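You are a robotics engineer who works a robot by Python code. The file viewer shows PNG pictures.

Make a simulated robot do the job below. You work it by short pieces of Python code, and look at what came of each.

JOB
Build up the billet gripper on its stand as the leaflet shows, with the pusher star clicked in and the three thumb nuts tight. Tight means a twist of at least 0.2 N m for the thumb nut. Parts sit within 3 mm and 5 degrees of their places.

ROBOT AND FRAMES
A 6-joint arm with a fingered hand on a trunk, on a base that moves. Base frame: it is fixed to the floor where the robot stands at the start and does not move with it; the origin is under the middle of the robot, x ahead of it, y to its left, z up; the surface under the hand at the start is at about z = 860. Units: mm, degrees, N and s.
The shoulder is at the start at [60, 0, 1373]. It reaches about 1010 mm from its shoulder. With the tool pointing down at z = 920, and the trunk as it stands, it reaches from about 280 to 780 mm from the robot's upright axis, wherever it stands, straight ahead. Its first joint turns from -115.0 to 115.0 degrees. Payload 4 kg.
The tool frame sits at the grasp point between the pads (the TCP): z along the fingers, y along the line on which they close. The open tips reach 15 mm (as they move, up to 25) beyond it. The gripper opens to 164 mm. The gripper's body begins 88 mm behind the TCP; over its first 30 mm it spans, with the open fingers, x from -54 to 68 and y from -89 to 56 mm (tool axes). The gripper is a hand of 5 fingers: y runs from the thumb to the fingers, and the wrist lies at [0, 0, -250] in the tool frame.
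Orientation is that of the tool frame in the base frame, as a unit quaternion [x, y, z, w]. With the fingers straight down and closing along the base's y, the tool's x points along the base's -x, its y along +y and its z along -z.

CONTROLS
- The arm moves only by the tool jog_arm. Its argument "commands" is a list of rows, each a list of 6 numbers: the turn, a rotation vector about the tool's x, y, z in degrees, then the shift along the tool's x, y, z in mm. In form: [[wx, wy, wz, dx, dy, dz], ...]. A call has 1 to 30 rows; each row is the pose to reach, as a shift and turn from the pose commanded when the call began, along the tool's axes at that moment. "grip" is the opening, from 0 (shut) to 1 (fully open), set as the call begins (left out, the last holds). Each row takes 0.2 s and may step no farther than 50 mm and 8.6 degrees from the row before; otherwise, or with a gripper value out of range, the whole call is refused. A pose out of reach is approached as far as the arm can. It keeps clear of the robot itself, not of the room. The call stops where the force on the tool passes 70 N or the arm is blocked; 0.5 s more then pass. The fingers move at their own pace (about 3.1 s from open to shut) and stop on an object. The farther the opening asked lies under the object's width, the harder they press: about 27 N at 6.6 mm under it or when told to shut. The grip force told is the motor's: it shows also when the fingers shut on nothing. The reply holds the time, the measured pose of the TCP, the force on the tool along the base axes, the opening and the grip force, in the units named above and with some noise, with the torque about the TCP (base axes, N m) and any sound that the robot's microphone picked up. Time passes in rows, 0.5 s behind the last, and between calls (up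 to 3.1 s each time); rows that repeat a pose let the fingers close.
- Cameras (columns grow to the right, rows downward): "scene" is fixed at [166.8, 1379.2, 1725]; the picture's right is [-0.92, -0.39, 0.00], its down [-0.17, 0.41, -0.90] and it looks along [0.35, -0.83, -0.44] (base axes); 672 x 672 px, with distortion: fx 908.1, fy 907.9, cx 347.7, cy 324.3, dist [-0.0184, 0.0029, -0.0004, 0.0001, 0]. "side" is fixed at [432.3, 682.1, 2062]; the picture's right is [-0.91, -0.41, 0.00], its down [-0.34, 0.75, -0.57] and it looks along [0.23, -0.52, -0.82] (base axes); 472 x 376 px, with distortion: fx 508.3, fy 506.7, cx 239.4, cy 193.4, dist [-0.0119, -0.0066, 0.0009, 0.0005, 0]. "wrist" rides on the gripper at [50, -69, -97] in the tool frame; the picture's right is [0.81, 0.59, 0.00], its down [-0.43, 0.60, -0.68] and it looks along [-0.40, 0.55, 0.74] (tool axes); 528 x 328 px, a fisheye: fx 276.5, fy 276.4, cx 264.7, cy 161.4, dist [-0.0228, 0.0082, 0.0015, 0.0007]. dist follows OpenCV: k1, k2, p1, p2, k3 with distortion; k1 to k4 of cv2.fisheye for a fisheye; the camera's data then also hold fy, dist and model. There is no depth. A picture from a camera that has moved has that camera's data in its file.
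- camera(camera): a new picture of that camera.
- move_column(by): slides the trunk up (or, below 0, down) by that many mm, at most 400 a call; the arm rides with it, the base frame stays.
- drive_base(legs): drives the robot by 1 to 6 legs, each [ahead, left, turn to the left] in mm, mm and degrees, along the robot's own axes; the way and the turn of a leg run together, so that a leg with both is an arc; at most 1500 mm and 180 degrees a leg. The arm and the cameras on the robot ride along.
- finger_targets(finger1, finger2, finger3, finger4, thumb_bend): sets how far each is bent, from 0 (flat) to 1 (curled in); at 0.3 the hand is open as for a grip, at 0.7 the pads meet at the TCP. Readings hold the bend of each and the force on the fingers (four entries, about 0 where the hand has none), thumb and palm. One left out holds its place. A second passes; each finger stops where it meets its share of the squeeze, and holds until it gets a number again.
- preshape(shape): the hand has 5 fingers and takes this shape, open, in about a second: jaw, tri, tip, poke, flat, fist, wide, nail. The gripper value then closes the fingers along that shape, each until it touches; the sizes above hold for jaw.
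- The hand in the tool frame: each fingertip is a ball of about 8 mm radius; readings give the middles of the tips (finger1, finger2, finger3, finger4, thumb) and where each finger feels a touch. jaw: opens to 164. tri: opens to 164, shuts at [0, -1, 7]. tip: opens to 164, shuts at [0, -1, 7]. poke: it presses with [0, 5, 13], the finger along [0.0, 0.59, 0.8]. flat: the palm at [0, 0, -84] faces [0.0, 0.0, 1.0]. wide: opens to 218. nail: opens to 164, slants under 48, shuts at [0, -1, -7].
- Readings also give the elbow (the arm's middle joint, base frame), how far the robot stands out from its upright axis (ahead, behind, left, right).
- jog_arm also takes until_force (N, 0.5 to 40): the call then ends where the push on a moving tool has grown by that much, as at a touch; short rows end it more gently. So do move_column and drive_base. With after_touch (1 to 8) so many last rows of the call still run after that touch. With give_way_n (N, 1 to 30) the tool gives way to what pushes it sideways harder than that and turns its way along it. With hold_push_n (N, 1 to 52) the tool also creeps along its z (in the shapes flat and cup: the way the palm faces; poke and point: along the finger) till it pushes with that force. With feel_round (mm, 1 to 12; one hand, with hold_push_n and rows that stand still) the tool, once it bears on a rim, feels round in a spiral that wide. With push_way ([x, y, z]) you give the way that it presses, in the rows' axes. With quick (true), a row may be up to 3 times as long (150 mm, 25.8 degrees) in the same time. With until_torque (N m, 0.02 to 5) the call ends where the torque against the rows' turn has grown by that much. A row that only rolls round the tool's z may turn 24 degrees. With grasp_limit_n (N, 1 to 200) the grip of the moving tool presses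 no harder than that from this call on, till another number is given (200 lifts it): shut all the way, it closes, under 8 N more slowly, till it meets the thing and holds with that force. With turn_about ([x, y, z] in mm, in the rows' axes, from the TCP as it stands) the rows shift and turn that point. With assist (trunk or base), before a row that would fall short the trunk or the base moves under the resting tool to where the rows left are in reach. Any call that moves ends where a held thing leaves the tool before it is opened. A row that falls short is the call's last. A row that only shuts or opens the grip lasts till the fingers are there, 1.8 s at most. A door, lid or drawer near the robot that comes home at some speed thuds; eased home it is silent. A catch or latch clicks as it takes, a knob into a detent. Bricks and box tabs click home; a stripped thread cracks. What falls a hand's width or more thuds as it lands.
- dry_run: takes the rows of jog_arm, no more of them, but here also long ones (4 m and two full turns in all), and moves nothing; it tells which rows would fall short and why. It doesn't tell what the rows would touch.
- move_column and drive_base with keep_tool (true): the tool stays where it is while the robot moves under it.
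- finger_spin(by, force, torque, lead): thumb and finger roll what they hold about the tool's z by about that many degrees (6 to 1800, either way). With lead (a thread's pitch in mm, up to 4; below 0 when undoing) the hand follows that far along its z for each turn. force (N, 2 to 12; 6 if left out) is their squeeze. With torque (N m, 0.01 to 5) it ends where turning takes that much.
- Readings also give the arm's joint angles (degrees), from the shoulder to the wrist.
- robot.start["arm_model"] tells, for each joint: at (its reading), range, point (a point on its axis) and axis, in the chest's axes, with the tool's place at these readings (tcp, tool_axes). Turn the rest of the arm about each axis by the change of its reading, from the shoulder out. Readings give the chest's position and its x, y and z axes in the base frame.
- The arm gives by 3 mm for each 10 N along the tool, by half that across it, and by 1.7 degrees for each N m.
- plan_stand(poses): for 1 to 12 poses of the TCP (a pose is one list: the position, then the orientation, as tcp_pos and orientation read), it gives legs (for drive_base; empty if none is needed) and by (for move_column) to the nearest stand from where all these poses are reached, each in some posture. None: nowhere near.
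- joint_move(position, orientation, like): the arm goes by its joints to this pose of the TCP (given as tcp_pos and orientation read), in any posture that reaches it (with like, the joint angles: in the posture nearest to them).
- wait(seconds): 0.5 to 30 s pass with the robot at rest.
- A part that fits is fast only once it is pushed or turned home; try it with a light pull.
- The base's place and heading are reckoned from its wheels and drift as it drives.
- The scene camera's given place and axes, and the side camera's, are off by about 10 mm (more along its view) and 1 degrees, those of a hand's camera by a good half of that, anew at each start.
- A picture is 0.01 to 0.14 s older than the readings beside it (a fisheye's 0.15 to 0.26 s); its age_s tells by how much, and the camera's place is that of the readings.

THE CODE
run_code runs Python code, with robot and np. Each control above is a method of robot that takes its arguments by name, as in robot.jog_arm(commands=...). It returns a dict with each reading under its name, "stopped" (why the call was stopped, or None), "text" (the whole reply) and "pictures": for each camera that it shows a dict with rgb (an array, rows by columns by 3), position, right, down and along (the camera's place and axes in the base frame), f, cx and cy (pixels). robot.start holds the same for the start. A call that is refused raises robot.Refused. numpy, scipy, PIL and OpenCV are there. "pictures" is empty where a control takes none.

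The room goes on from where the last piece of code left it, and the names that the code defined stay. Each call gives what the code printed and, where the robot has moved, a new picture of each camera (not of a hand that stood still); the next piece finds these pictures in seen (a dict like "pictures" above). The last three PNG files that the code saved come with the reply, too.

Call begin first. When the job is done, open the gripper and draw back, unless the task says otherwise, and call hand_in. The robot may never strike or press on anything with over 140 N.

Request:
begin()

```text
The code runs in /workdir/runs/start0.
clock: 0.0
tcp_pos: [403.1, -291.2, 1219.6]
orientation: [-0.001, 1.0, 0.001, 0.0]
force: [0.5, 0.7, 0.6]
ft_torque: [-0.02, 0.0, 0.0]
grip_width: 163.8
finger_force: 0.1
shape: jaw
bend: [0.3, 0.3, 0.3, 0.3, 0.3]
finger forces: [0.0, 0.0, 0.0, 0.0, 0.0, 0.1]
fingertips: [[85.4, -27.7, 7.3], [53.0, 72.7, 7.8], [-53.0, 72.9, 7.0], [-85.2, -27.8, 7.1], [-0.6, -89.7, 6.6]]
joint angles: [40.4, 13.3, 0.0, 118.1, 0.0, 48.6, -130.4]
elbow: [151.8, -74.9, 1710.6]
trunk travel left (down, up): [-901.0, 89.0]
robot x, y, heading: [2.3, 2.1, -0.1]
stands out: [499.0, 308.0, 308.0, 389.0]
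chest position: [1.3, 0.0, 1372.8]
chest axes: [[1.0, 0.0, -0.0008], [0.0, 1.0, 0.0001], [0.0008, -0.0001, 1.0]]
at 0 s; pictures: scene, wrist, side
```

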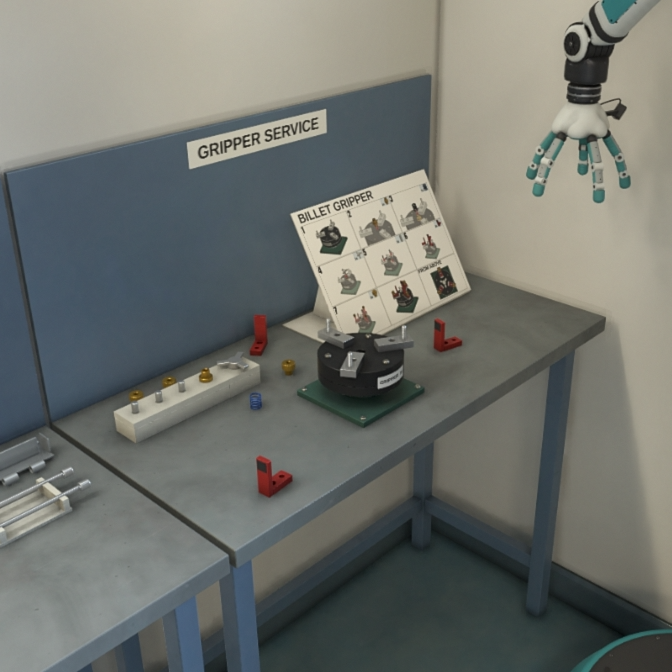

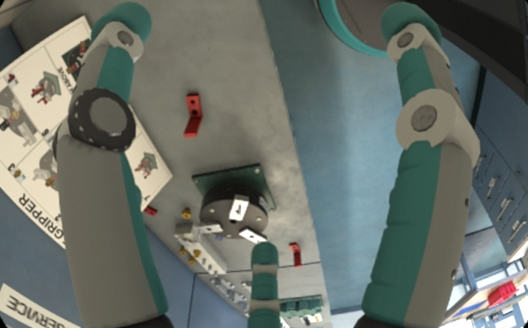

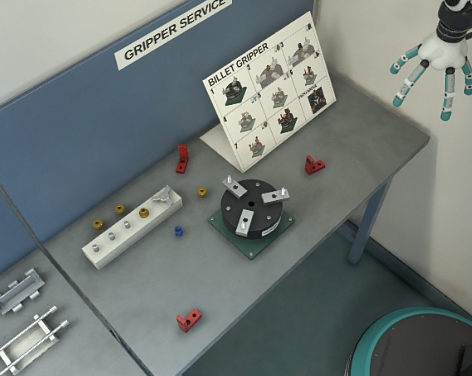

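```python
import cv2, os, time
from PIL import Image
print(os.getcwd(), os.listdir('.'))
for k,v in robot.start.items():
    if k!='pictures': print(k, v)
for k,p in robot.start['pictures'].items():
    print(k,{a:b for a,b in p.items() if a!='rgb'})
def crop(img,x0,y0,x1,y1,s,name):
    c=img[y0:y1,x0:x1]
    c=cv2.resize(c,None,fx=s,fy=s,interpolation=cv2.INTER_CUBIC)
    Image.fromarray(c).save(name)
P=robot.start['pictures']
crop(P['scene']['rgb'],280,160,480,350,5,'a.png')
crop(P['scene']['rgb'],100,300,480,510,3,'b.png')
crop(P['side']['rgb'],70,120,340,345,4,'c.png')
```

```text
/workdir/runs/start0 ['now.json', '.link', '.new', '.mark', '.shown', 'printed.txt', 'pics']
stopped None
text clock: 0.0
tcp_pos: [403.1, -291.2, 1219.6]
orientation: [-0.001, 1.0, 0.001, 0.0]
force: [0.5, 0.7, 0.6]
ft_torque: [-0.02, 0.0, 0.0]
grip_width: 163.8
finger_force: 0.1
shape: jaw
bend: [0.3, 0.3, 0.3, 0.3, 0.3]
finger forces: [0.0, 0.0, 0.0, 0.0, 0.0, 0.1]
fingertips: [[85.4, -27.7, 7.3], [53.0, 72.7, 7.8], [-53.0, 72.9, 7.0], [-85.2, -27.8, 7.1], [-0.6, -89.7, 6.6]]
joint angles: [40.4, 13.3, 0.0, 118.1, 0.0, 48.6, -130.4]
elbow: [151.8, -74.9, 1710.6]
trunk travel left (down, up): [-901.0, 89.0]
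robot x, y, heading: [2.3, 2.1, -0.1]
stands out: [499.0, 308.0, 308.0, 389.0]
chest position: [1.3, 0.0, 1372.8]
chest axes: [[1.0, 0.0, -0.0008], [0.0, 1.0, 0.0001], [0.0008, -0.0001, 1.0]]
clock 0.0
tcp_pos [403.1, -291.2, 1219.6]
orientation [-0.001, 1.0, 0.001, 0.0]
force [0.5, 0.7, 0.6]
ft_torque [-0.02, 0.0, 0.0]
grip_width 163.8
finger_force 0.1
shape jaw
bend [0.3, 0.3, 0.3, 0.3, 0.3]
finger forces [0.0, 0.0, 0.0, 0.0, 0.0, 0.1]
fingertips [[85.4, -27.7, 7.3], [53.0, 72.7, 7.8], [-53.0, 72.9, 7.0], [-85.2, -27.8, 7.1], [-0.6, -89.7, 6.6]]
joint angles [40.4, 13.3, 0.0, 118.1, 0.0, 48.6, -130.4]
elbow [151.8, -74.9, 1710.6]
trunk travel left (down, up) [-901.0, 89.0]
robot x, y, heading [2.3, 2.1, -0.1]
stands out [499.0, 308.0, 308.0, 389.0]
chest position [1.3, 0.0, 1372.8]
chest axes [[1.0, 0.0, -0.0008], [0.0, 1.0, 0.0001], [0.0008, -0.0001, 1.0]]
arm_model {'at': [40.37, 13.32, 0.0, 118.07, -0.01, 48.61, -130.37], 'range': [[-112.0, 112.0], [-18.0, 155.0], [0.0, 0.0], [2.0, 147.0], [-164.0, 164.0], [-81.0, 81.0], [-172.0, 172.0]], 'point': [[59.0, 0.2, -99.6], [58.9, 0.2, 0.4], [77.4, -15.6, 103.4], [149.4, -77.0, 334.7], [243.1, -156.5, 278.5], [400.3, -290.1, 96.9], [400.4, -290.2, 26.9]], 'axis': [[0.0008, -0.0001, -1.0], [0.6477, 0.7619, 0.0004], [0.0, 0.0, 0.0], [0.6477, 0.7619, 0.0004], [0.5721, -0.486, -0.6607], [0.6477, 0.7619, 0.0003], [0.0007, -0.0002, -1.0]], 'slides': [False, False, False, False, False, False, False], 'tcp': [400.5, -290.2, -153.1], 'tool_axes': [[-1.0, -0.0001, -0.0007], [-0.0001, 1.0, -0.0002], [0.0007, -0.0002, -1.0]]}
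scene {'position': array([ 166.8, 1379.2, 1725. ]), 'right': array([-0.9216, -0.3881,  0.    ]), 'down': array([-0.171 ,  0.406 , -0.8978]), 'along': array([ 0.3484, -0.8274, -0.4405]), 'f': 908.1, 'cx': 347.7, 'cy': 324.3, 'fy': 907.9, 'dist': array([-0.0184,  0.0029, -0.0004,  0.0001,  0.    ]), 'model': 'radial', 'age_s': 0.125}
wrist {'position': array([ 352.1, -359. , 1315.8]), 'right': array([-0.8091,  0.5877,  0.0023]), 'down': array([0.434 , 0.5947, 0.6768]), 'along': array([ 0.3964,  0.5485, -0.7362]), 'f': 276.5, 'cx': 264.7, 'cy': 161.4, 'fy': 276.4, 'dist': array([-0.0228,  0.0082,  0.0015,  0.0007]), 'model': 'fisheye', 'age_s': 0.2}
side {'position': array([ 432.3,  682.1, 2062. ]), 'right': array([-0.911 , -0.4125,  0.    ]), 'down': array([-0.3396,  0.7499, -0.5678]), 'along': array([ 0.2342, -0.5172, -0.8232]), 'f': 508.3, 'cx': 239.4, 'cy': 193.4, 'fy': 506.7, 'dist': array([-0.0119, -0.0066,  0.0009,  0.0005,  0.    ]), 'model': 'radial', 'age_s': 0.101}
at 0 s; pictures: a.png, b.png, c.png
```

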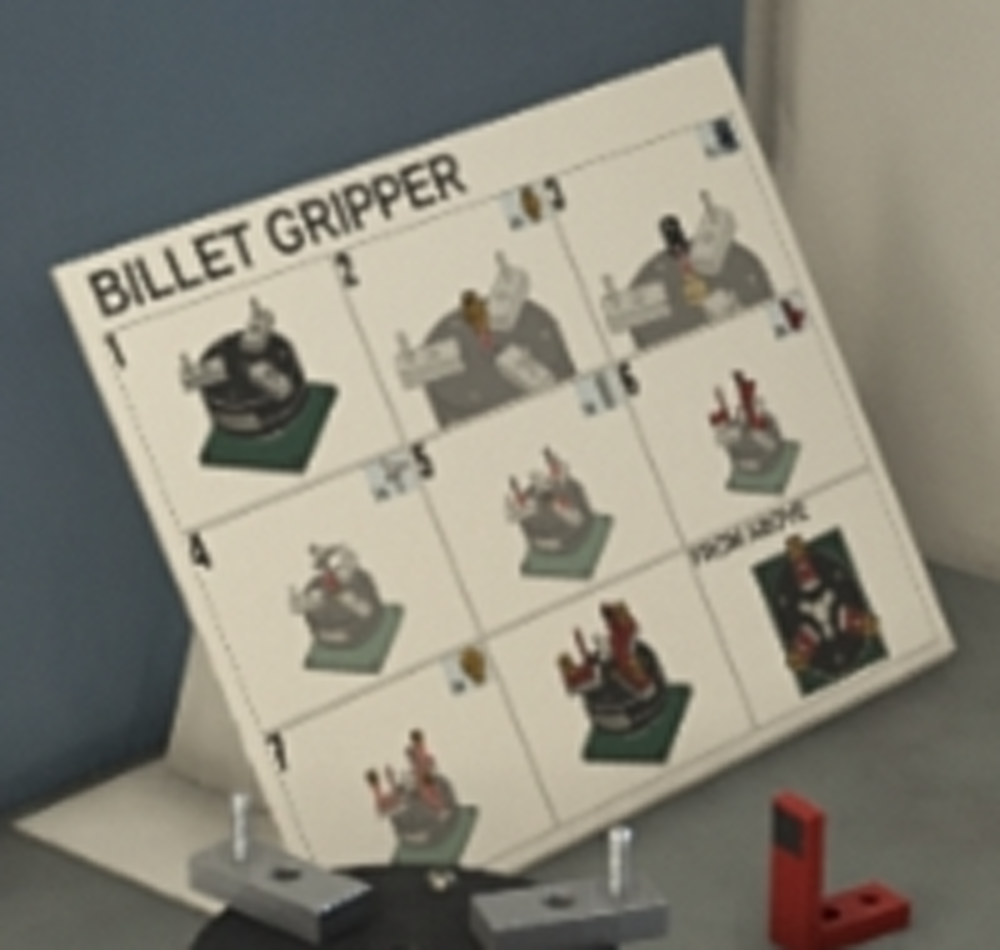

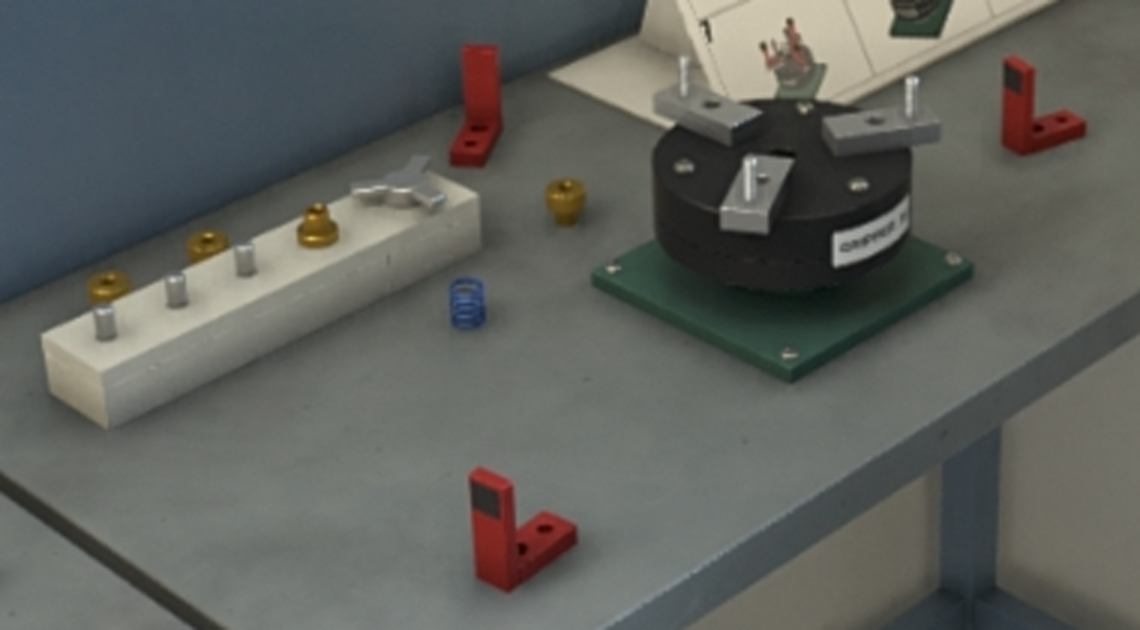

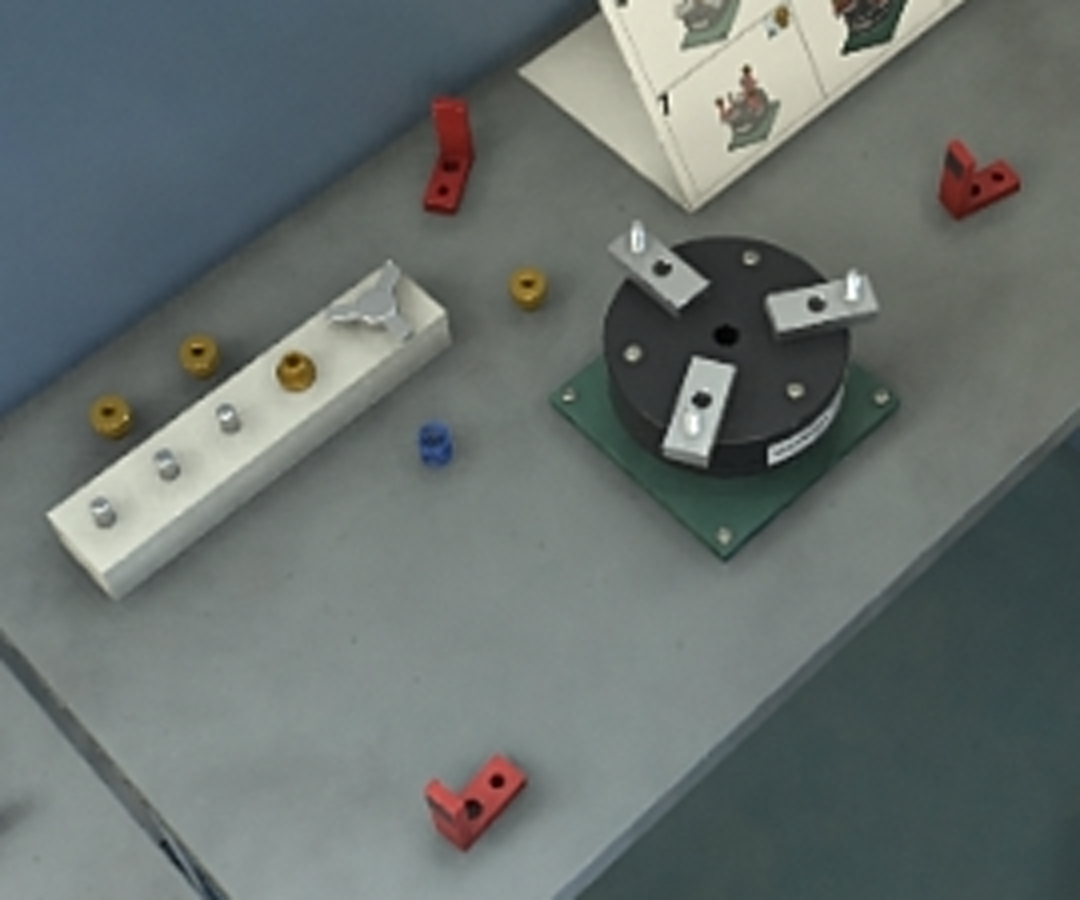

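```python
from scipy.spatial.transform import Rotation as Rot
from scipy.optimize import least_squares
np.set_printoptions(precision=2,suppress=True,linewidth=160)
def KK(p): return np.array([[p['f'],0,p['cx']],[0,p['fy'],p['cy']],[0,0,1.]])
def RR(p):
    M=np.array([p['right'],p['down'],p['along']]).T
    u,s,vt=np.linalg.svd(M); return u@vt
def ray(p,uv):
    uv=np.array(uv,float).reshape(-1,1,2)
    if p['model']=='fisheye': n=cv2.fisheye.undistortPoints(uv,KK(p),np.array(p['dist'],float))
    else: n=cv2.undistortPoints(uv,KK(p),np.array(p['dist'],float))
    n=n.reshape(-1,2); d=np.c_[n,np.ones(len(n))]@RR(p).T
    d/=np.linalg.norm(d,axis=1)[:,None]
    return d[0] if len(d)==1 else d
def proj(p,X):
    X=np.array(X,float).reshape(-1,3); c=(X-p['position'])@RR(p)
    if p['model']=='fisheye':
        r=np.hypot(c[:,0],c[:,1]); th=np.arctan2(r,c[:,2]); k=p['dist']
        td=th*(1+k[0]*th**2+k[1]*th**4+k[2]*th**6+k[3]*th**8)
        s=td/np.maximum(r,1e-9)
        uv=np.c_[p['f']*c[:,0]*s+p['cx'],p['fy']*c[:,1]*s+p['cy']]
    else:
        uv=cv2.projectPoints(c,np.zeros(3),np.zeros(3),KK(p),np.array(p['dist'],float))[0].reshape(-1,2)
    return uv[0] if len(uv)==1 else uv
def onz(p,uv,z):
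    d=ray(p,uv); o=np.array(p['position'])
    if d.ndim==1: return o+d*(z-o[2])/d[2]
    return o+d*((z-o[2])/d[:,2])[:,None]
def tri(obs):
    A=np.zeros((3,3));b=np.zeros(3)
    for p,uv in obs:
        d=ray(p,uv);M=np.eye(3)-np.outer(d,d);A+=M;b+=M@p['position']
    X=np.linalg.solve(A,b)
    return X,[np.round(proj(p,X)-uv,1) for p,uv in obs]
S0,D0=P['scene'],P['side']
def sb(x,y): return (100+(x+.5)/3-.5,300+(y+.5)/3-.5)
def sc(x,y): return (70+(x+.5)/4-.5,120+(y+.5)/4-.5)
pts={'hole':((783,153),(726,335)),'star':((402,185),(378,305)),'bush':((317,208),(294,362)),'pin1':((105,308),(102,503)),'pin2':((176,277),(165,457)),'pin3':((245,246),(227,410)),
'nutA':((565,186),(527,283)),'nutB':((208,237),(199,351)),'nutC':((108,278),(109,411)),'spring':((467,286),(434,433)),'f1':((545,528),(498,781)),'f2':((1063,115),(998,177)),'f3':((470,143),(443,190)),
'scr1':((790,354),(724,536)),'scr2':((953,259),(881,397)),'scr3':((613,268),(569,397)),'stud1':((751,158),(693,412)),'stud2':((912,78),(855,273)),'stud3':((684,58),(637,225))}
for k,(a,b) in pts.items(): print(k,*tri([(S0,sb(*a)),(D0,sc(*b))]))
for k,(a,b) in {'TL':((291,213),(202,80)),'TR':((424,170),(310,11)),'BR':((471,290),(338,100)),'tablecorner':((605,317),(429,139))}.items(): print(k,*tri([(S0,a),(D0,b)]))
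print(onz(D0,(243,172),860), onz(S0,(235,555),860), onz(S0,(50,425),860))
```

```text
hole [715.89  -3.47 940.73] [array([3.5, 0. ]), array([-2.5, -0.1])]
star [961.26  41.6  888.3 ] [array([3.6, 0.4]), array([-2.5, -0.2])]
bush [981.67 114.18 904.06] [array([2.9, 0.4]), array([-2. , -0.1])]
pin1 [1042.49  256.49  896.35] [array([2.4, 0.4]), array([-1.7, -0.1])]
pin2 [1023.67  210.22  896.78] [array([2.4, 0.4]), array([-1.7, -0.1])]
pin3 [1005.55  162.1   896.88] [array([2.4, 0.4]), array([-1.7, -0.1])]
nutA [881.16 -29.89 869.09] [array([3.2, 0.2]), array([-2.2, -0.1])]
nutB [1065.45  114.34  864.86] [array([2.6, 0.4]), array([-1.8, -0.1])]
nutC [1095.58  181.82  864.15] [array([2.5, 0.4]), array([-1.7, -0.1])]
spring [882.48 106.44 866.76] [array([2.9, 0.3]), array([-2. , -0.1])]
f1 [729.44 307.36 860.8 ] [array([2.8, 0.2]), array([-1.8, -0.1])]
f2 [ 607.78 -258.82  869.31] [array([ 4.1, -0.3]), array([-2.9,  0. ])]
f3 [984.9  -91.61 849.99] [array([3.3, 0.3]), array([-2.3, -0.1])]
scr1 [671.49  95.69 863.06] [array([3.2, 0. ]), array([-2.2, -0.1])]
scr2 [616.86 -46.76 864.84] [array([ 3.7, -0.1]), array([-2.6, -0.1])]
scr3 [814.46  38.4  858.66] [array([3.2, 0.2]), array([-2.2, -0.1])]
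stud1 [701.15  83.18 982.49] [array([3.7, 0.1]), array([-2.6, -0.1])]
stud2 [650.27 -57.26 980.83] [array([ 4.3, -0.2]), array([-3.1, -0.1])]
stud3 [797.35 -38.74 974.62] [array([3.8, 0.1]), array([-2.7, -0.1])]
TL [ 955.97 -212.77 1108.67] [array([3.4, 0.3]), array([-2.6, -0.2])]
TR [ 797.33 -613.08 1110.35] [array([ 5.2, -0.5]), array([-4.1,  0.2])]
BR [ 646.82 -547.78  854.4 ] [array([ 6. , -0.7]), array([-4.3,  0.2])]
tablecorner [ 332.84 -491.15  867.73] [array([ 4.7, -1. ]), array([-3.5,  0.2])]
[ 796.4  -147.82  860.  ] [709.12 505.48 860.  ] [1178.88  331.17  860.  ]
at 0 s; pictures: none, as the robot has not moved
```

```python
ST={'r':robot.start}
def upd(r):
    ST['r']=r; return r
def pose():
    r=ST['r']; return np.array(r['tcp_pos'],float),Rot.from_quat(r['orientation'])
def brief(r,extra=()):
    s=f"t={r['clock']} pos={r['tcp_pos']} q={r['orientation']} F={r['force']} T={r['ft_torque']} w={r['grip_width']} ff={r['finger_force']} stop={r['stopped']}"
    for e in extra: s+=f" {e}={r.get(e)}"
    known=('clock','tcp_pos','orientation','force:','ft_torque','grip_width','finger_force','shape','bend','finger forces','fingertips','joint angles','elbow','trunk travel','robot x','stands out','chest ')
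    oth=[l for l in r['text'].split('\n') if not l.startswith(known)]
    print(s,' | '.join(oth))
r=upd(robot.preshape(shape='tip')); print(r['text'])
for i in range(4):
    r=robot.camera(camera='wrist'); print(r.keys() if i==0 else '', r.get('tcp_pos'), r.get('orientation'), {a:b for a,b in r['pictures']['wrist'].items() if a in('position','along','age_s')})
for i in range(4):
    r=upd(robot.wait(seconds=0.5)); print(r['tcp_pos'],r['orientation'],r['joint angles'],r['chest position'],r['robot x, y, heading'],r['force'])
```

```text
clock: 0.9
tcp_pos: [402.8, -290.8, 1219.9]
orientation: [-0.001, 1.0, 0.001, -0.001]
force: [0.0, 0.4, 1.5]
ft_torque: [0.0, -0.02, 0.03]
grip_width: 163.8
finger_force: 0.1
shape: tip
bend: [0.0, 0.3, 0.3, 0.0, 0.24]
finger forces: [0.1, 0.0, 0.0, 0.1, 0.0, 0.1]
fingertips: [[112.1, -35.9, -9.1], [53.0, 72.7, 7.8], [-53.0, 72.9, 7.0], [-112.4, -36.0, -10.1], [-0.6, -89.7, 6.6]]
joint angles: [40.3, 13.2, 0.0, 118.1, 0.0, 48.7, -130.3]
elbow: [150.0, -76.9, 1711.7]
trunk travel left (down, up): [-901.0, 89.0]
robot x, y, heading: [2.3, 2.1, -0.1]
stands out: [527.0, 308.0, 308.0, 389.0]
chest position: [1.3, 0.0, 1372.8]
chest axes: [[1.0, 0.0, -0.0008], [0.0, 1.0, 0.0001], [0.0008, -0.0001, 1.0]]
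dict_keys(['stopped', 'text', 'taken', 'pictures']) None None {'position': array([ 351.8, -358.6, 1316.2]), 'along': array([ 0.4 ,  0.55, -0.74]), 'age_s': 0.205}
 None None {'position': array([ 351.8, -358.6, 1316.2]), 'along': array([ 0.4 ,  0.55, -0.74]), 'age_s': 0.205}
 None None {'position': array([ 351.8, -358.6, 1316.2]), 'along': array([ 0.4 ,  0.55, -0.74]), 'age_s': 0.205}
 None None {'position': array([ 351.8, -358.6, 1316.2]), 'along': array([ 0.4 ,  0.55, -0.74]), 'age_s': 0.205}
[402.8, -290.8, 1219.9] [-0.001, 1.0, 0.001, -0.001] [40.3, 13.2, 0.0, 118.1, 0.0, 48.7, -130.3] [1.3, 0.0, 1372.8] [2.3, 2.1, -0.1] [-0.2, 0.8, 1.1]
[402.8, -290.8, 1219.9] [-0.001, 1.0, 0.001, -0.001] [40.3, 13.2, 0.0, 118.1, 0.0, 48.7, -130.3] [1.3, 0.0, 1372.8] [2.3, 2.1, -0.1] [1.1, 0.5, -0.2]
[402.8, -290.8, 1219.9] [-0.001, 1.0, 0.001, -0.001] [40.3, 13.2, 0.0, 118.1, 0.0, 48.7, -130.3] [1.3, 0.0, 1372.8] [2.3, 2.1, -0.1] [-0.2, 0.0, -0.2]
[402.8, -290.8, 1219.9] [-0.001, 1.0, 0.001, -0.001] [40.3, 13.2, 0.0, 118.1, 0.0, 48.7, -130.3] [1.3, 0.0, 1372.8] [2.3, 2.1, -0.1] [0.4, -0.1, 0.2]
at 3 s; pictures: scene, wrist, side
```

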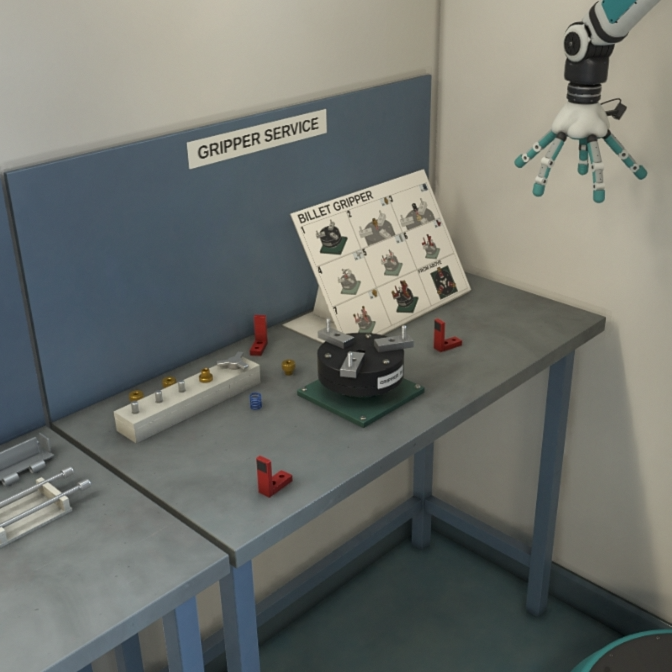

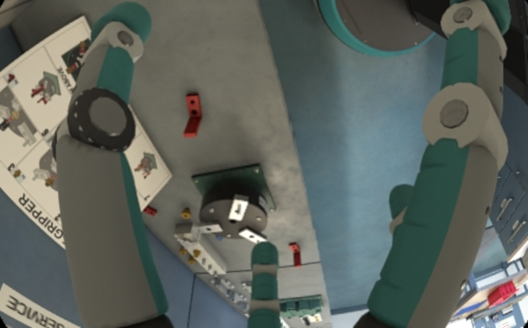

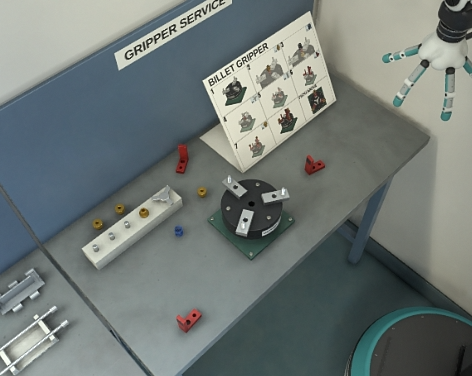

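```python
W0=robot.start['pictures']['wrist']
CAM_T=np.array([50,-69,-97.])
_r=np.array([0.81,0.59,0]);_a=np.array([-0.40,0.55,0.74])
p_,R_=np.array(robot.start['tcp_pos']),Rot.from_quat(robot.start['orientation'])
CAM_R=R_.inv().as_matrix()@RR(W0); print(CAM_R.T, R_.inv().apply(W0['position']-p_))
RD=Rot.from_quat([0,1,0,0])
def Rdown(yaw,tilt=0,tdir=0):
    # yaw about base z from the standard pose; the fingers lean by tilt toward the base azimuth tdir
    R=Rot.from_euler('z',yaw,degrees=True)*RD
    if tilt:
        d=np.array([np.cos(np.radians(tdir)),np.sin(np.radians(tdir)),0]); ax=np.cross([0,0,-1],d)
        R=Rot.from_rotvec(ax*np.radians(tilt))*R
    return R
def rows_to(pos,R=None,step=30,astep=6,hold=0,frm=None):
    p0,R0=frm if frm is not None else pose()
    if R is None: R=R0
    d=R0.inv().apply(np.array(pos,float)-p0); w=np.degrees((R0.inv()*R).as_rotvec())
    n=int(max(1,np.ceil(np.linalg.norm(d)/step),np.ceil(np.linalg.norm(w)/astep)))
    return [list(map(float,np.r_[w,d]*(i+1)/n)) for i in range(n)]+[list(map(float,np.r_[w,d]))]*hold
def goto(pos,R=None,step=30,astep=6,hold=1,quiet=False,**kw):
    if R is None: R=pose()[1]
    while True:
        rows=rows_to(pos,R,step,astep,hold)
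        r=upd(robot.jog_arm(commands=rows[:30],**kw))
        if len(rows)<=30 or r['stopped']: break
    if not quiet or r['stopped']: brief(r)
    return r
def dry(pos,R=None):
    r=robot.dry_run(commands=rows_to(pos,R,60,15)); print(r['text']); return r
def snap(cam='wrist'):
    return robot.camera(camera=cam)['pictures'][cam]
def save(img,name,s=1):
    if s!=1: img=cv2.resize(img,None,fx=s,fy=s,interpolation=cv2.INTER_CUBIC)
    Image.fromarray(np.clip(img,0,255).astype(np.uint8)).save(name)
LN=np.array([-0.78,0.31,0.54]);LN/=np.linalg.norm(LN)
LC=np.array([800,-380,985.])
Rl=Rdown(-75,12,-21)
print(Rl.apply(CAM_R[:,2]))
cam=LC+LN*300
tp=cam-Rl.apply(CAM_T); print(tp)
dry(tp,Rl)
```

```text
[[ 0.81  0.59 -0.  ]
 [-0.44  0.6  -0.68]
 [-0.4   0.55  0.74]] [ 51.14 -67.51 -96.34]
[ 0.76 -0.29 -0.58]
[ 662.22 -323.82 1070.15]
every row is in reach
fingertips at the last pose, as now bent (base frame): [[596.0, -224.0, 1061.0], [719.0, -254.0, 1069.0], [745.0, -356.0, 1082.0], [652.0, -442.0, 1089.0], [577.0, -348.0, 1048.0]]
at 3 s; pictures: scene, wrist, side
```

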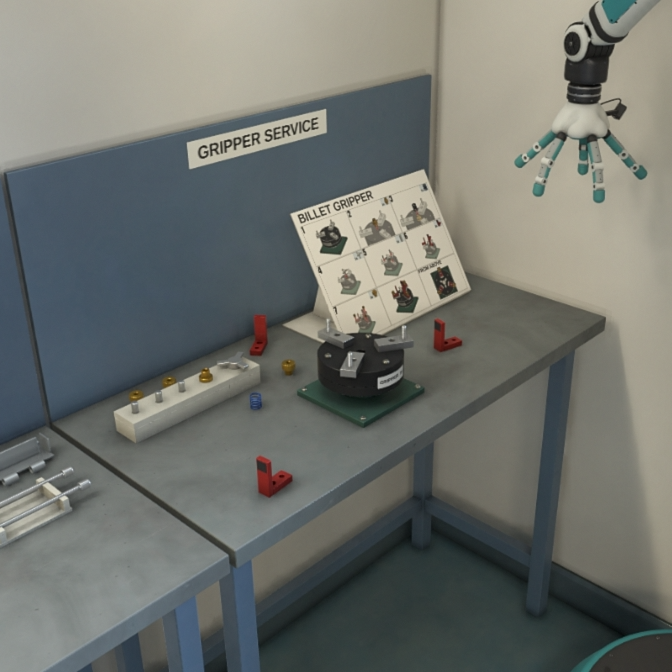

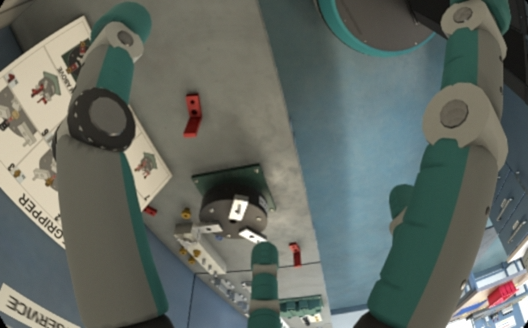

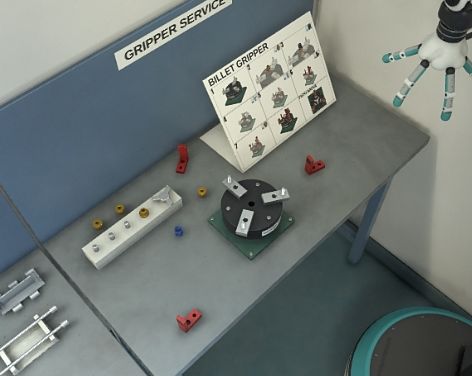

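```python
r=goto(tp,Rl); print(r['joint angles'])
VIEWS=[]
def view(tag=''):
    p=snap(); p=dict(p); p['tag']=tag; p['tcp'],p['R']=pose(); p['r']={k:v for k,v in ST['r'].items() if k!='pictures'}; VIEWS.append(p); return p
p=view('leaf0')
save(np.rot90(p['rgb'],2),'a.png',3)
```

```text
t=6.8 pos=[659.8, -322.2, 1069.0] q=[0.605, 0.789, 0.031, 0.1] F=[0.5, 0.5, 0.0] T=[-0.01, 0.0, -0.01] w=164.0 ff=0.1 stop=None joints allow a turn about the tool's z of: [210.0, -120.0]
[29.0, 52.2, 0.0, 80.2, 3.2, 35.6, -46.4]
at 7 s; pictures: scene, wrist, side, a.png
```

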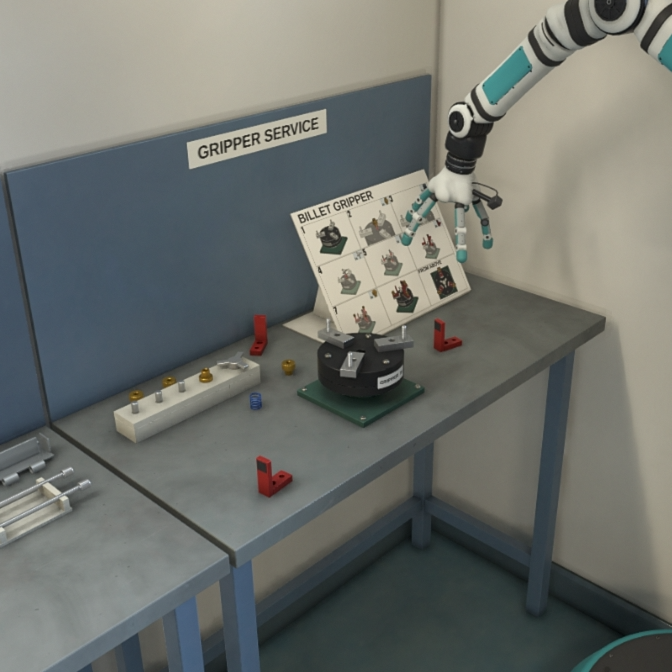

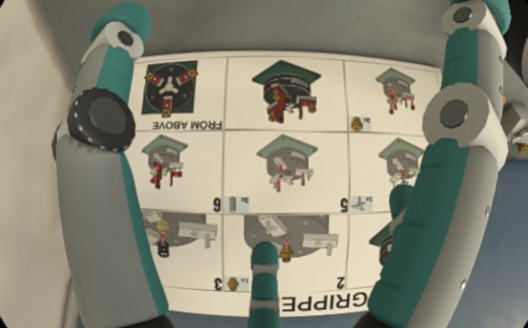

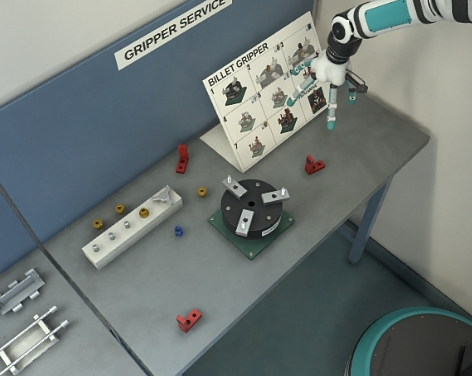

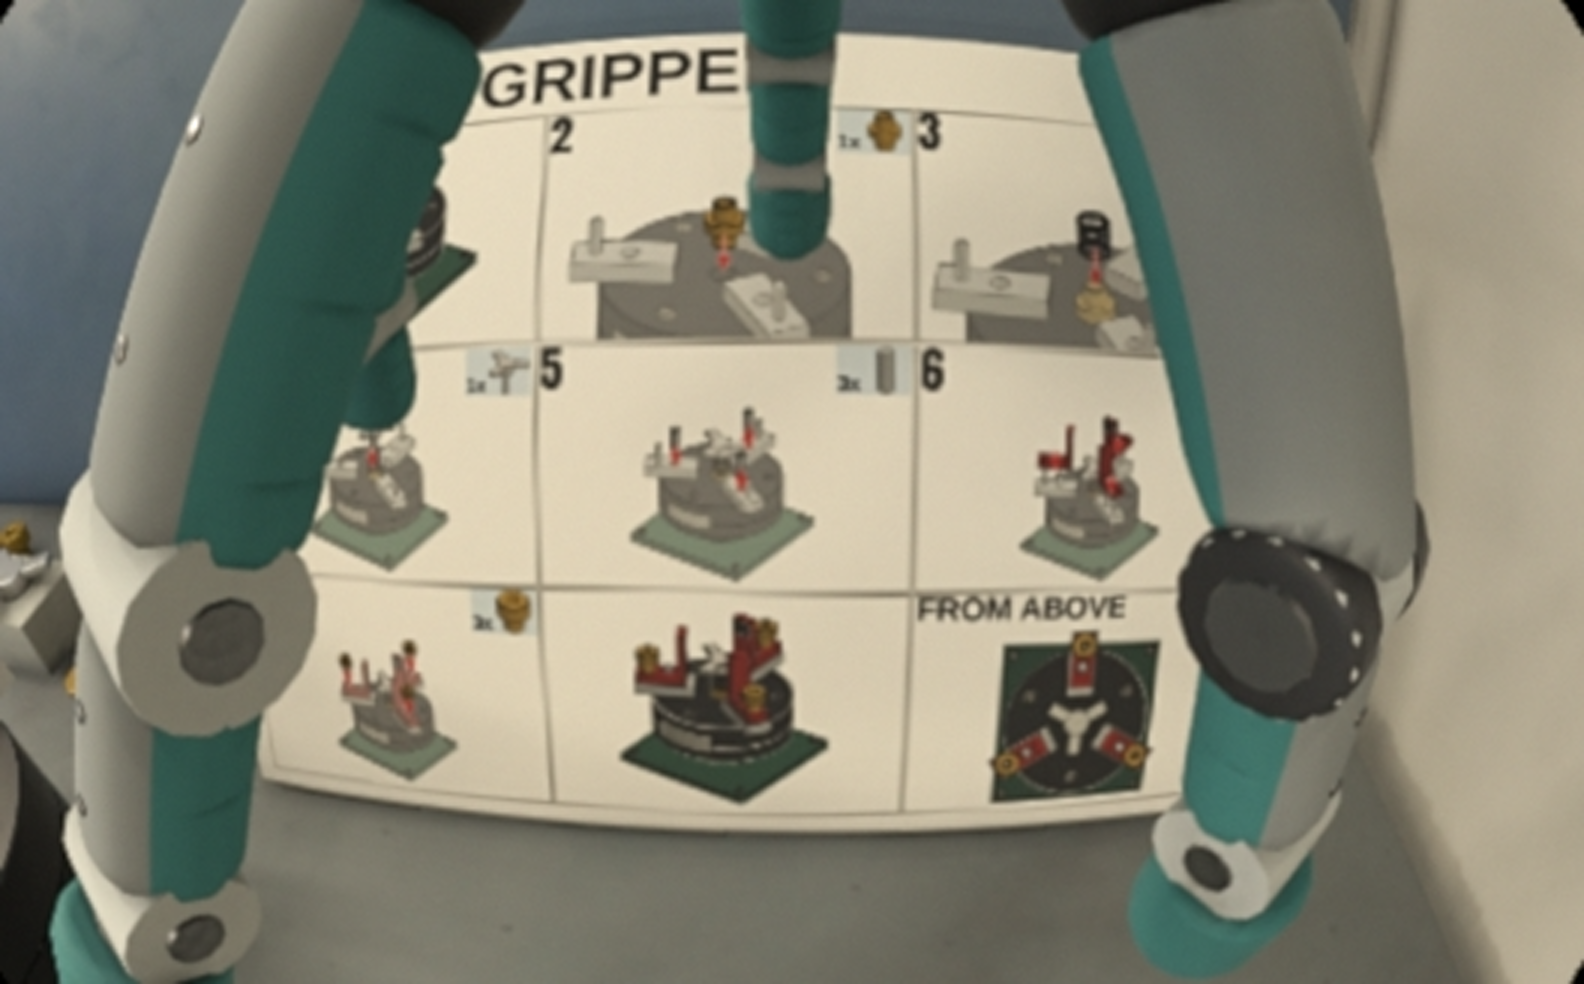

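```python
LR=np.array([-0.367,-0.93,0]);LR/=np.linalg.norm(LR); LU=np.cross(LN,LR); print(LU)
r=goto(tp-LR*110+LU*20,Rl)
p=view('leaf1')
save(np.rot90(p['rgb'],2),'a.png',3)
```

```text
[ 0.5  -0.2   0.84]
t=8.2 pos=[713.0, -226.6, 1088.8] q=[0.606, 0.788, 0.029, 0.1] F=[0.8, 0.0, 0.7] T=[-0.03, 0.01, 0.03] w=164.0 ff=0.0 stop=None joints allow a turn about the tool's z of: [200.0, -140.0]
at 8 s; pictures: scene, wrist, side, a.png
```

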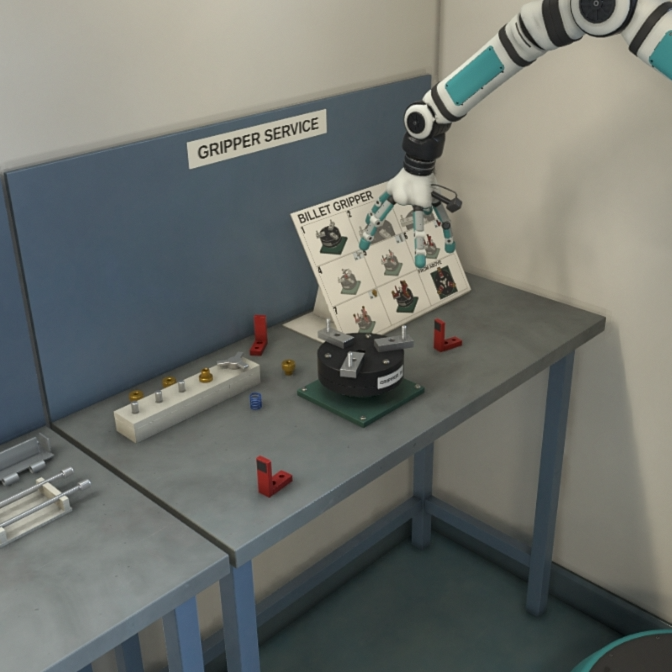

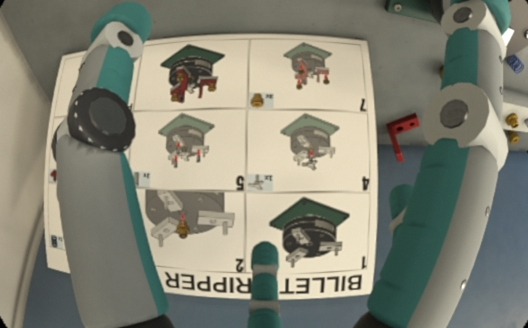

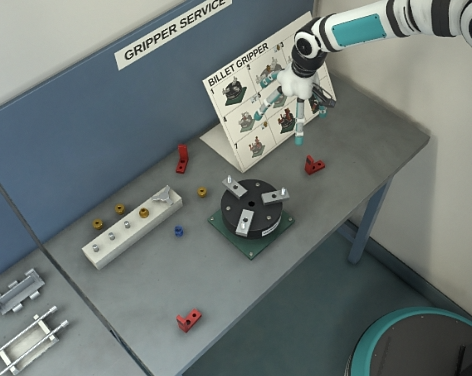

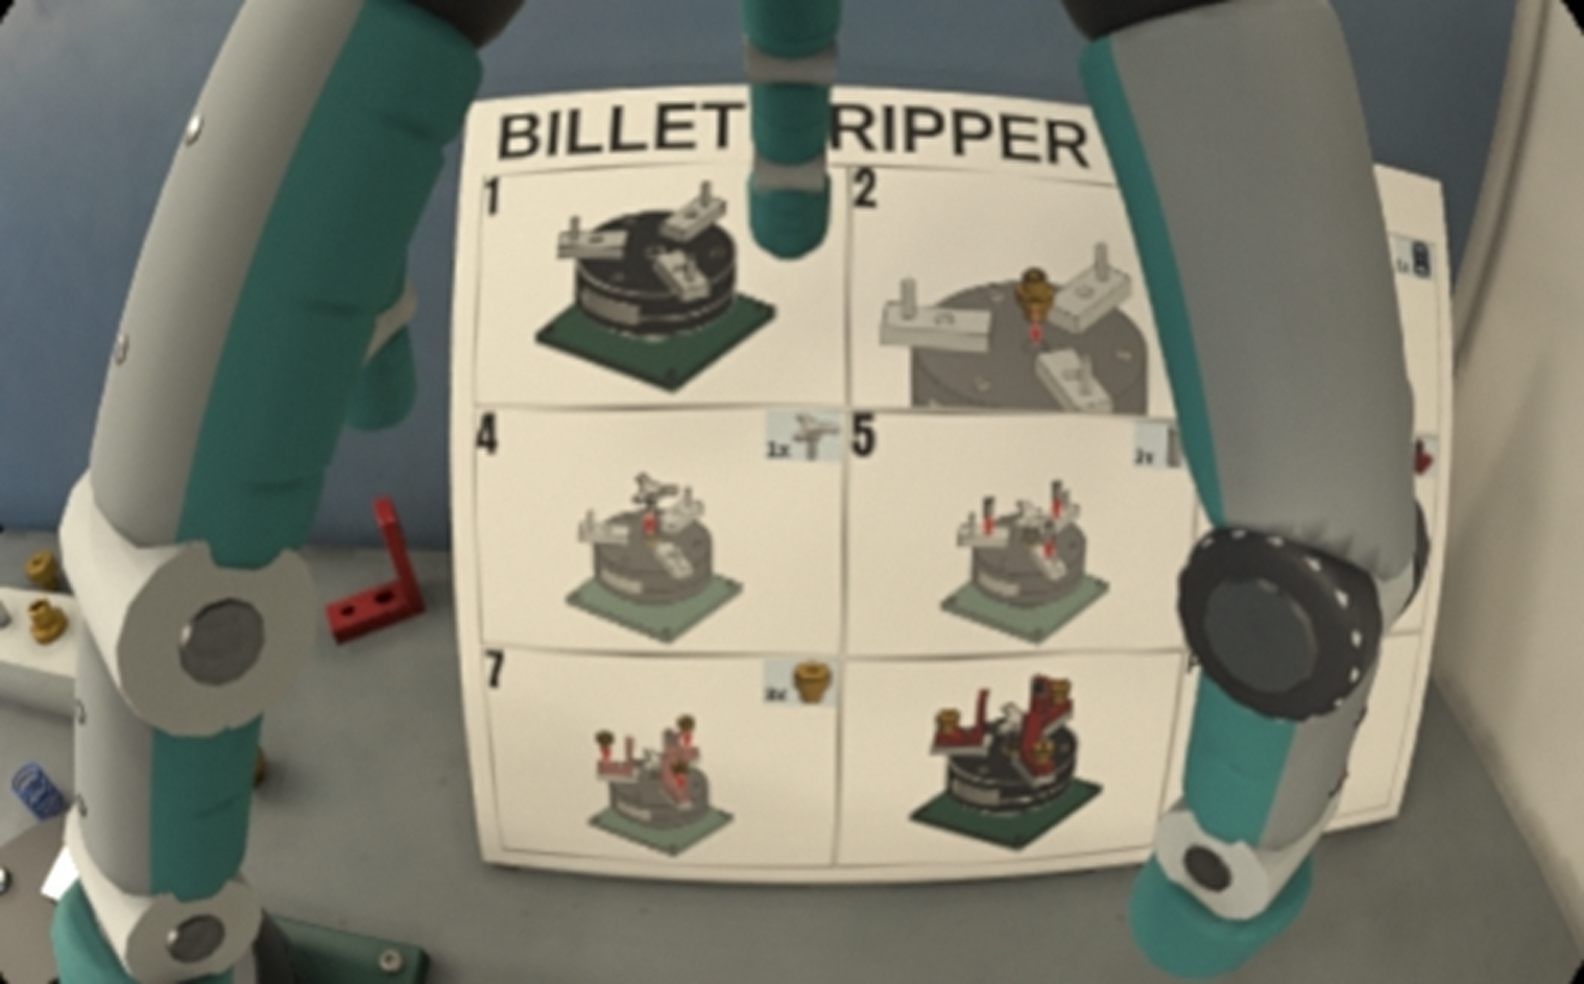

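```python
def rot3(x,y,s=3): return (527-((x+.5)/s-.5),327-((y+.5)/s-.5))
A,B=VIEWS[0],VIEWS[1]
prs=[((545,117),(849,166)),((537,343),(847,408)),((539,585),(841,657)),((552,801),(835,864)),((912,594),(1185,650)),((735,580),(1035,641)),((742,802),(1018,848)),((390,569),(668,641)),((411,779),(672,856)),((597,219),(908,282))]
X=[]
for a,b in prs:
    x,e=tri([(A,rot3(*a)),(B,rot3(*b))]);X.append(x);print(x,e)
X=np.array(X);c=X.mean(0);n=np.linalg.svd(X-c)[2][2];n*=np.sign(n[2]);print(c,n,(X-c)@n,(LC-c)@n)
LN=n;LC0=c
LR=np.cross([0,0,1],LN);LR/=np.linalg.norm(LR);LU=np.cross(LN,LR);print(LR,LU)
def onplane(p,uv,c,n):
    d=ray(p,uv);o=np.array(p['position']);return o+d*((c-o)@n)/(d@n)
PAN={2:onplane(A,rot3(725,230),c,n),3:onplane(A,rot3(1095,260),c,n),4:onplane(B,rot3(650,530),c,n),6:onplane(A,rot3(1090,490),c,n),8:onplane(A,rot3(725,700),c,n),9:onplane(A,rot3(1075,720),c,n)}
print(PAN)
```

```text
[ 877.25 -310.23 1102.77] [array([ 0. , -0.1]), array([-0. ,  0.2])]
[ 841.08 -295.33 1027.06] [array([ 0. , -0.2]), array([-0.1,  0.2])]
[ 800.77 -278.42  950.92] [array([ 0.1, -0.4]), array([-0.1,  0.4])]
[ 759.5  -261.6   877.89] [array([-0.1,  0.2]), array([ 0. , -0.2])]
[ 750.44 -403.61  949.35] [array([ 0. , -0.2]), array([-0. ,  0.2])]
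[ 777.93 -346.98  952.43] [array([-0.1,  0.3]), array([ 0.1, -0.2])]
[ 736.77 -332.21  876.39] [array([-0. ,  0.1]), array([ 0. , -0.1])]
[ 825.28 -221.63  955.45] [array([-0. ,  0.1]), array([ 0. , -0.1])]
[ 785.86 -203.82  877.37] [array([ 0.1, -0.3]), array([-0.1,  0.3])]
[ 854.3  -323.43 1065.48] [array([ 0.1, -0.3]), array([-0.1,  0.4])]
[ 800.92 -297.73  963.51] [-0.81  0.31  0.49] [ 2.16 -0.85 -0.07  2.99  1.39 -1.96 -1.1  -0.22 -0.84 -1.5 ] -14.216215709162112
[-0.36 -0.93  0.  ] [ 0.46 -0.17  0.87]
{2: array([ 833.86, -365.32, 1061.05]), 3: array([ 782.79, -489.65, 1054.73]), 4: array([ 845.37, -223.72,  990.64]), 6: array([ 744.9 , -472.56,  980.93]), 8: array([ 757.31, -334.38,  914.18]), 9: array([ 704.17, -457.05,  903.38])}
at 8 s; pictures: none, as the robot has not moved
```

```python
def tips(pos,R):
    return np.array(pos)+R.apply(np.array(ST['r']['fingertips']))
def leafpose(pt,tilt=42,px=(270,85),gap=38):
    R=Rdown(-75,tilt,-21)
    pc=dict(W0);pc.update(position=np.zeros(3),right=CAM_R[:,0],down=CAM_R[:,1],along=CAM_R[:,2])
    d=R.apply(ray(pc,px))
    for s in np.arange(100,400,2.):
        tp=pt-d*s-R.apply(CAM_T)
        if ((tips(tp,R)-LC0)@LN).min()>gap: return tp,R,s
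def rect(p,c,w,h,s=8):
    xs=(np.arange(int(w*s))-w*s/2)/s; ys=(np.arange(int(h*s))-h*s/2)/s
    G=c+xs[None,:,None]*LR-ys[:,None,None]*LU
    uv=proj(p,G.reshape(-1,3)).reshape(len(ys),len(xs),2).astype(np.float32)
    return cv2.remap(p['rgb'],uv[...,0],uv[...,1],cv2.INTER_CUBIC)
for k in PAN:
    t,R,s=leafpose(PAN[k]);print(k,t,s,tips(t,R).round().tolist())
outs=[]
for k in (4,2,3):
    t,R,s=leafpose(PAN[k])
    goto(t+LN*40,R,quiet=True); r=goto(t,R,step=15)
    p=view(f'pan{k}'); save(rect(p,PAN[k]+LR*10+LU*5,160,105,7),f'pan{k}.png')
    goto(t+LN*40,R,quiet=True)
```

```text
2 [ 781.9  -349.27 1117.37] 196.0 [[732.0, -256.0, 1061.0], [837.0, -279.0, 1130.0], [849.0, -375.0, 1172.0], [760.0, -462.0, 1150.0], [717.0, -381.0, 1064.0]]
3 [ 730.82 -473.6  1111.05] 196.0 [[681.0, -381.0, 1054.0], [786.0, -403.0, 1124.0], [798.0, -499.0, 1166.0], [709.0, -587.0, 1144.0], [666.0, -506.0, 1058.0]]
4 [ 793.41 -207.67 1046.96] 196.0 [[744.0, -115.0, 990.0], [848.0, -137.0, 1060.0], [860.0, -233.0, 1102.0], [771.0, -321.0, 1080.0], [728.0, -240.0, 994.0]]
6 [ 692.94 -456.51 1037.25] 196.0 [[643.0, -364.0, 981.0], [748.0, -386.0, 1050.0], [760.0, -482.0, 1092.0], [671.0, -569.0, 1070.0], [628.0, -489.0, 984.0]]
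8 [ 705.34 -318.33  970.5 ] 196.0 [[656.0, -225.0, 914.0], [760.0, -248.0, 983.0], [772.0, -344.0, 1026.0], [683.0, -431.0, 1003.0], [640.0, -350.0, 917.0]]
9 [ 652.21 -440.99  959.7 ] 196.0 [[603.0, -348.0, 903.0], [707.0, -370.0, 972.0], [719.0, -467.0, 1015.0], [630.0, -554.0, 992.0], [587.0, -473.0, 906.0]]
t=11.7 pos=[792.2, -207.1, 1045.9] q=[0.569, 0.739, 0.103, 0.346] F=[0.1, 0.5, -0.8] T=[0.0, 0.0, 0.02] w=164.0 ff=0.1 stop=None joints allow a turn about the tool's z of: [70.0, -280.0]
t=15.8 pos=[782.3, -348.9, 1119.1] q=[0.568, 0.74, 0.099, 0.347] F=[0.4, 0.2, 0.7] T=[-0.04, 0.02, 0.05] w=164.0 ff=0.0 stop=None joints allow a turn about the tool's z of: [70.0, -280.0]
t=19.7 pos=[729.9, -474.3, 1109.8] q=[0.568, 0.739, 0.103, 0.347] F=[-0.6, 0.2, 0.1] T=[-0.02, 0.0, 0.02] w=164.0 ff=0.0 stop=None joints allow a turn about the tool's z of: [90.0, -250.0]
at 21 s; pictures: scene, wrist, side, pan4.png, pan2.png, pan3.png
```

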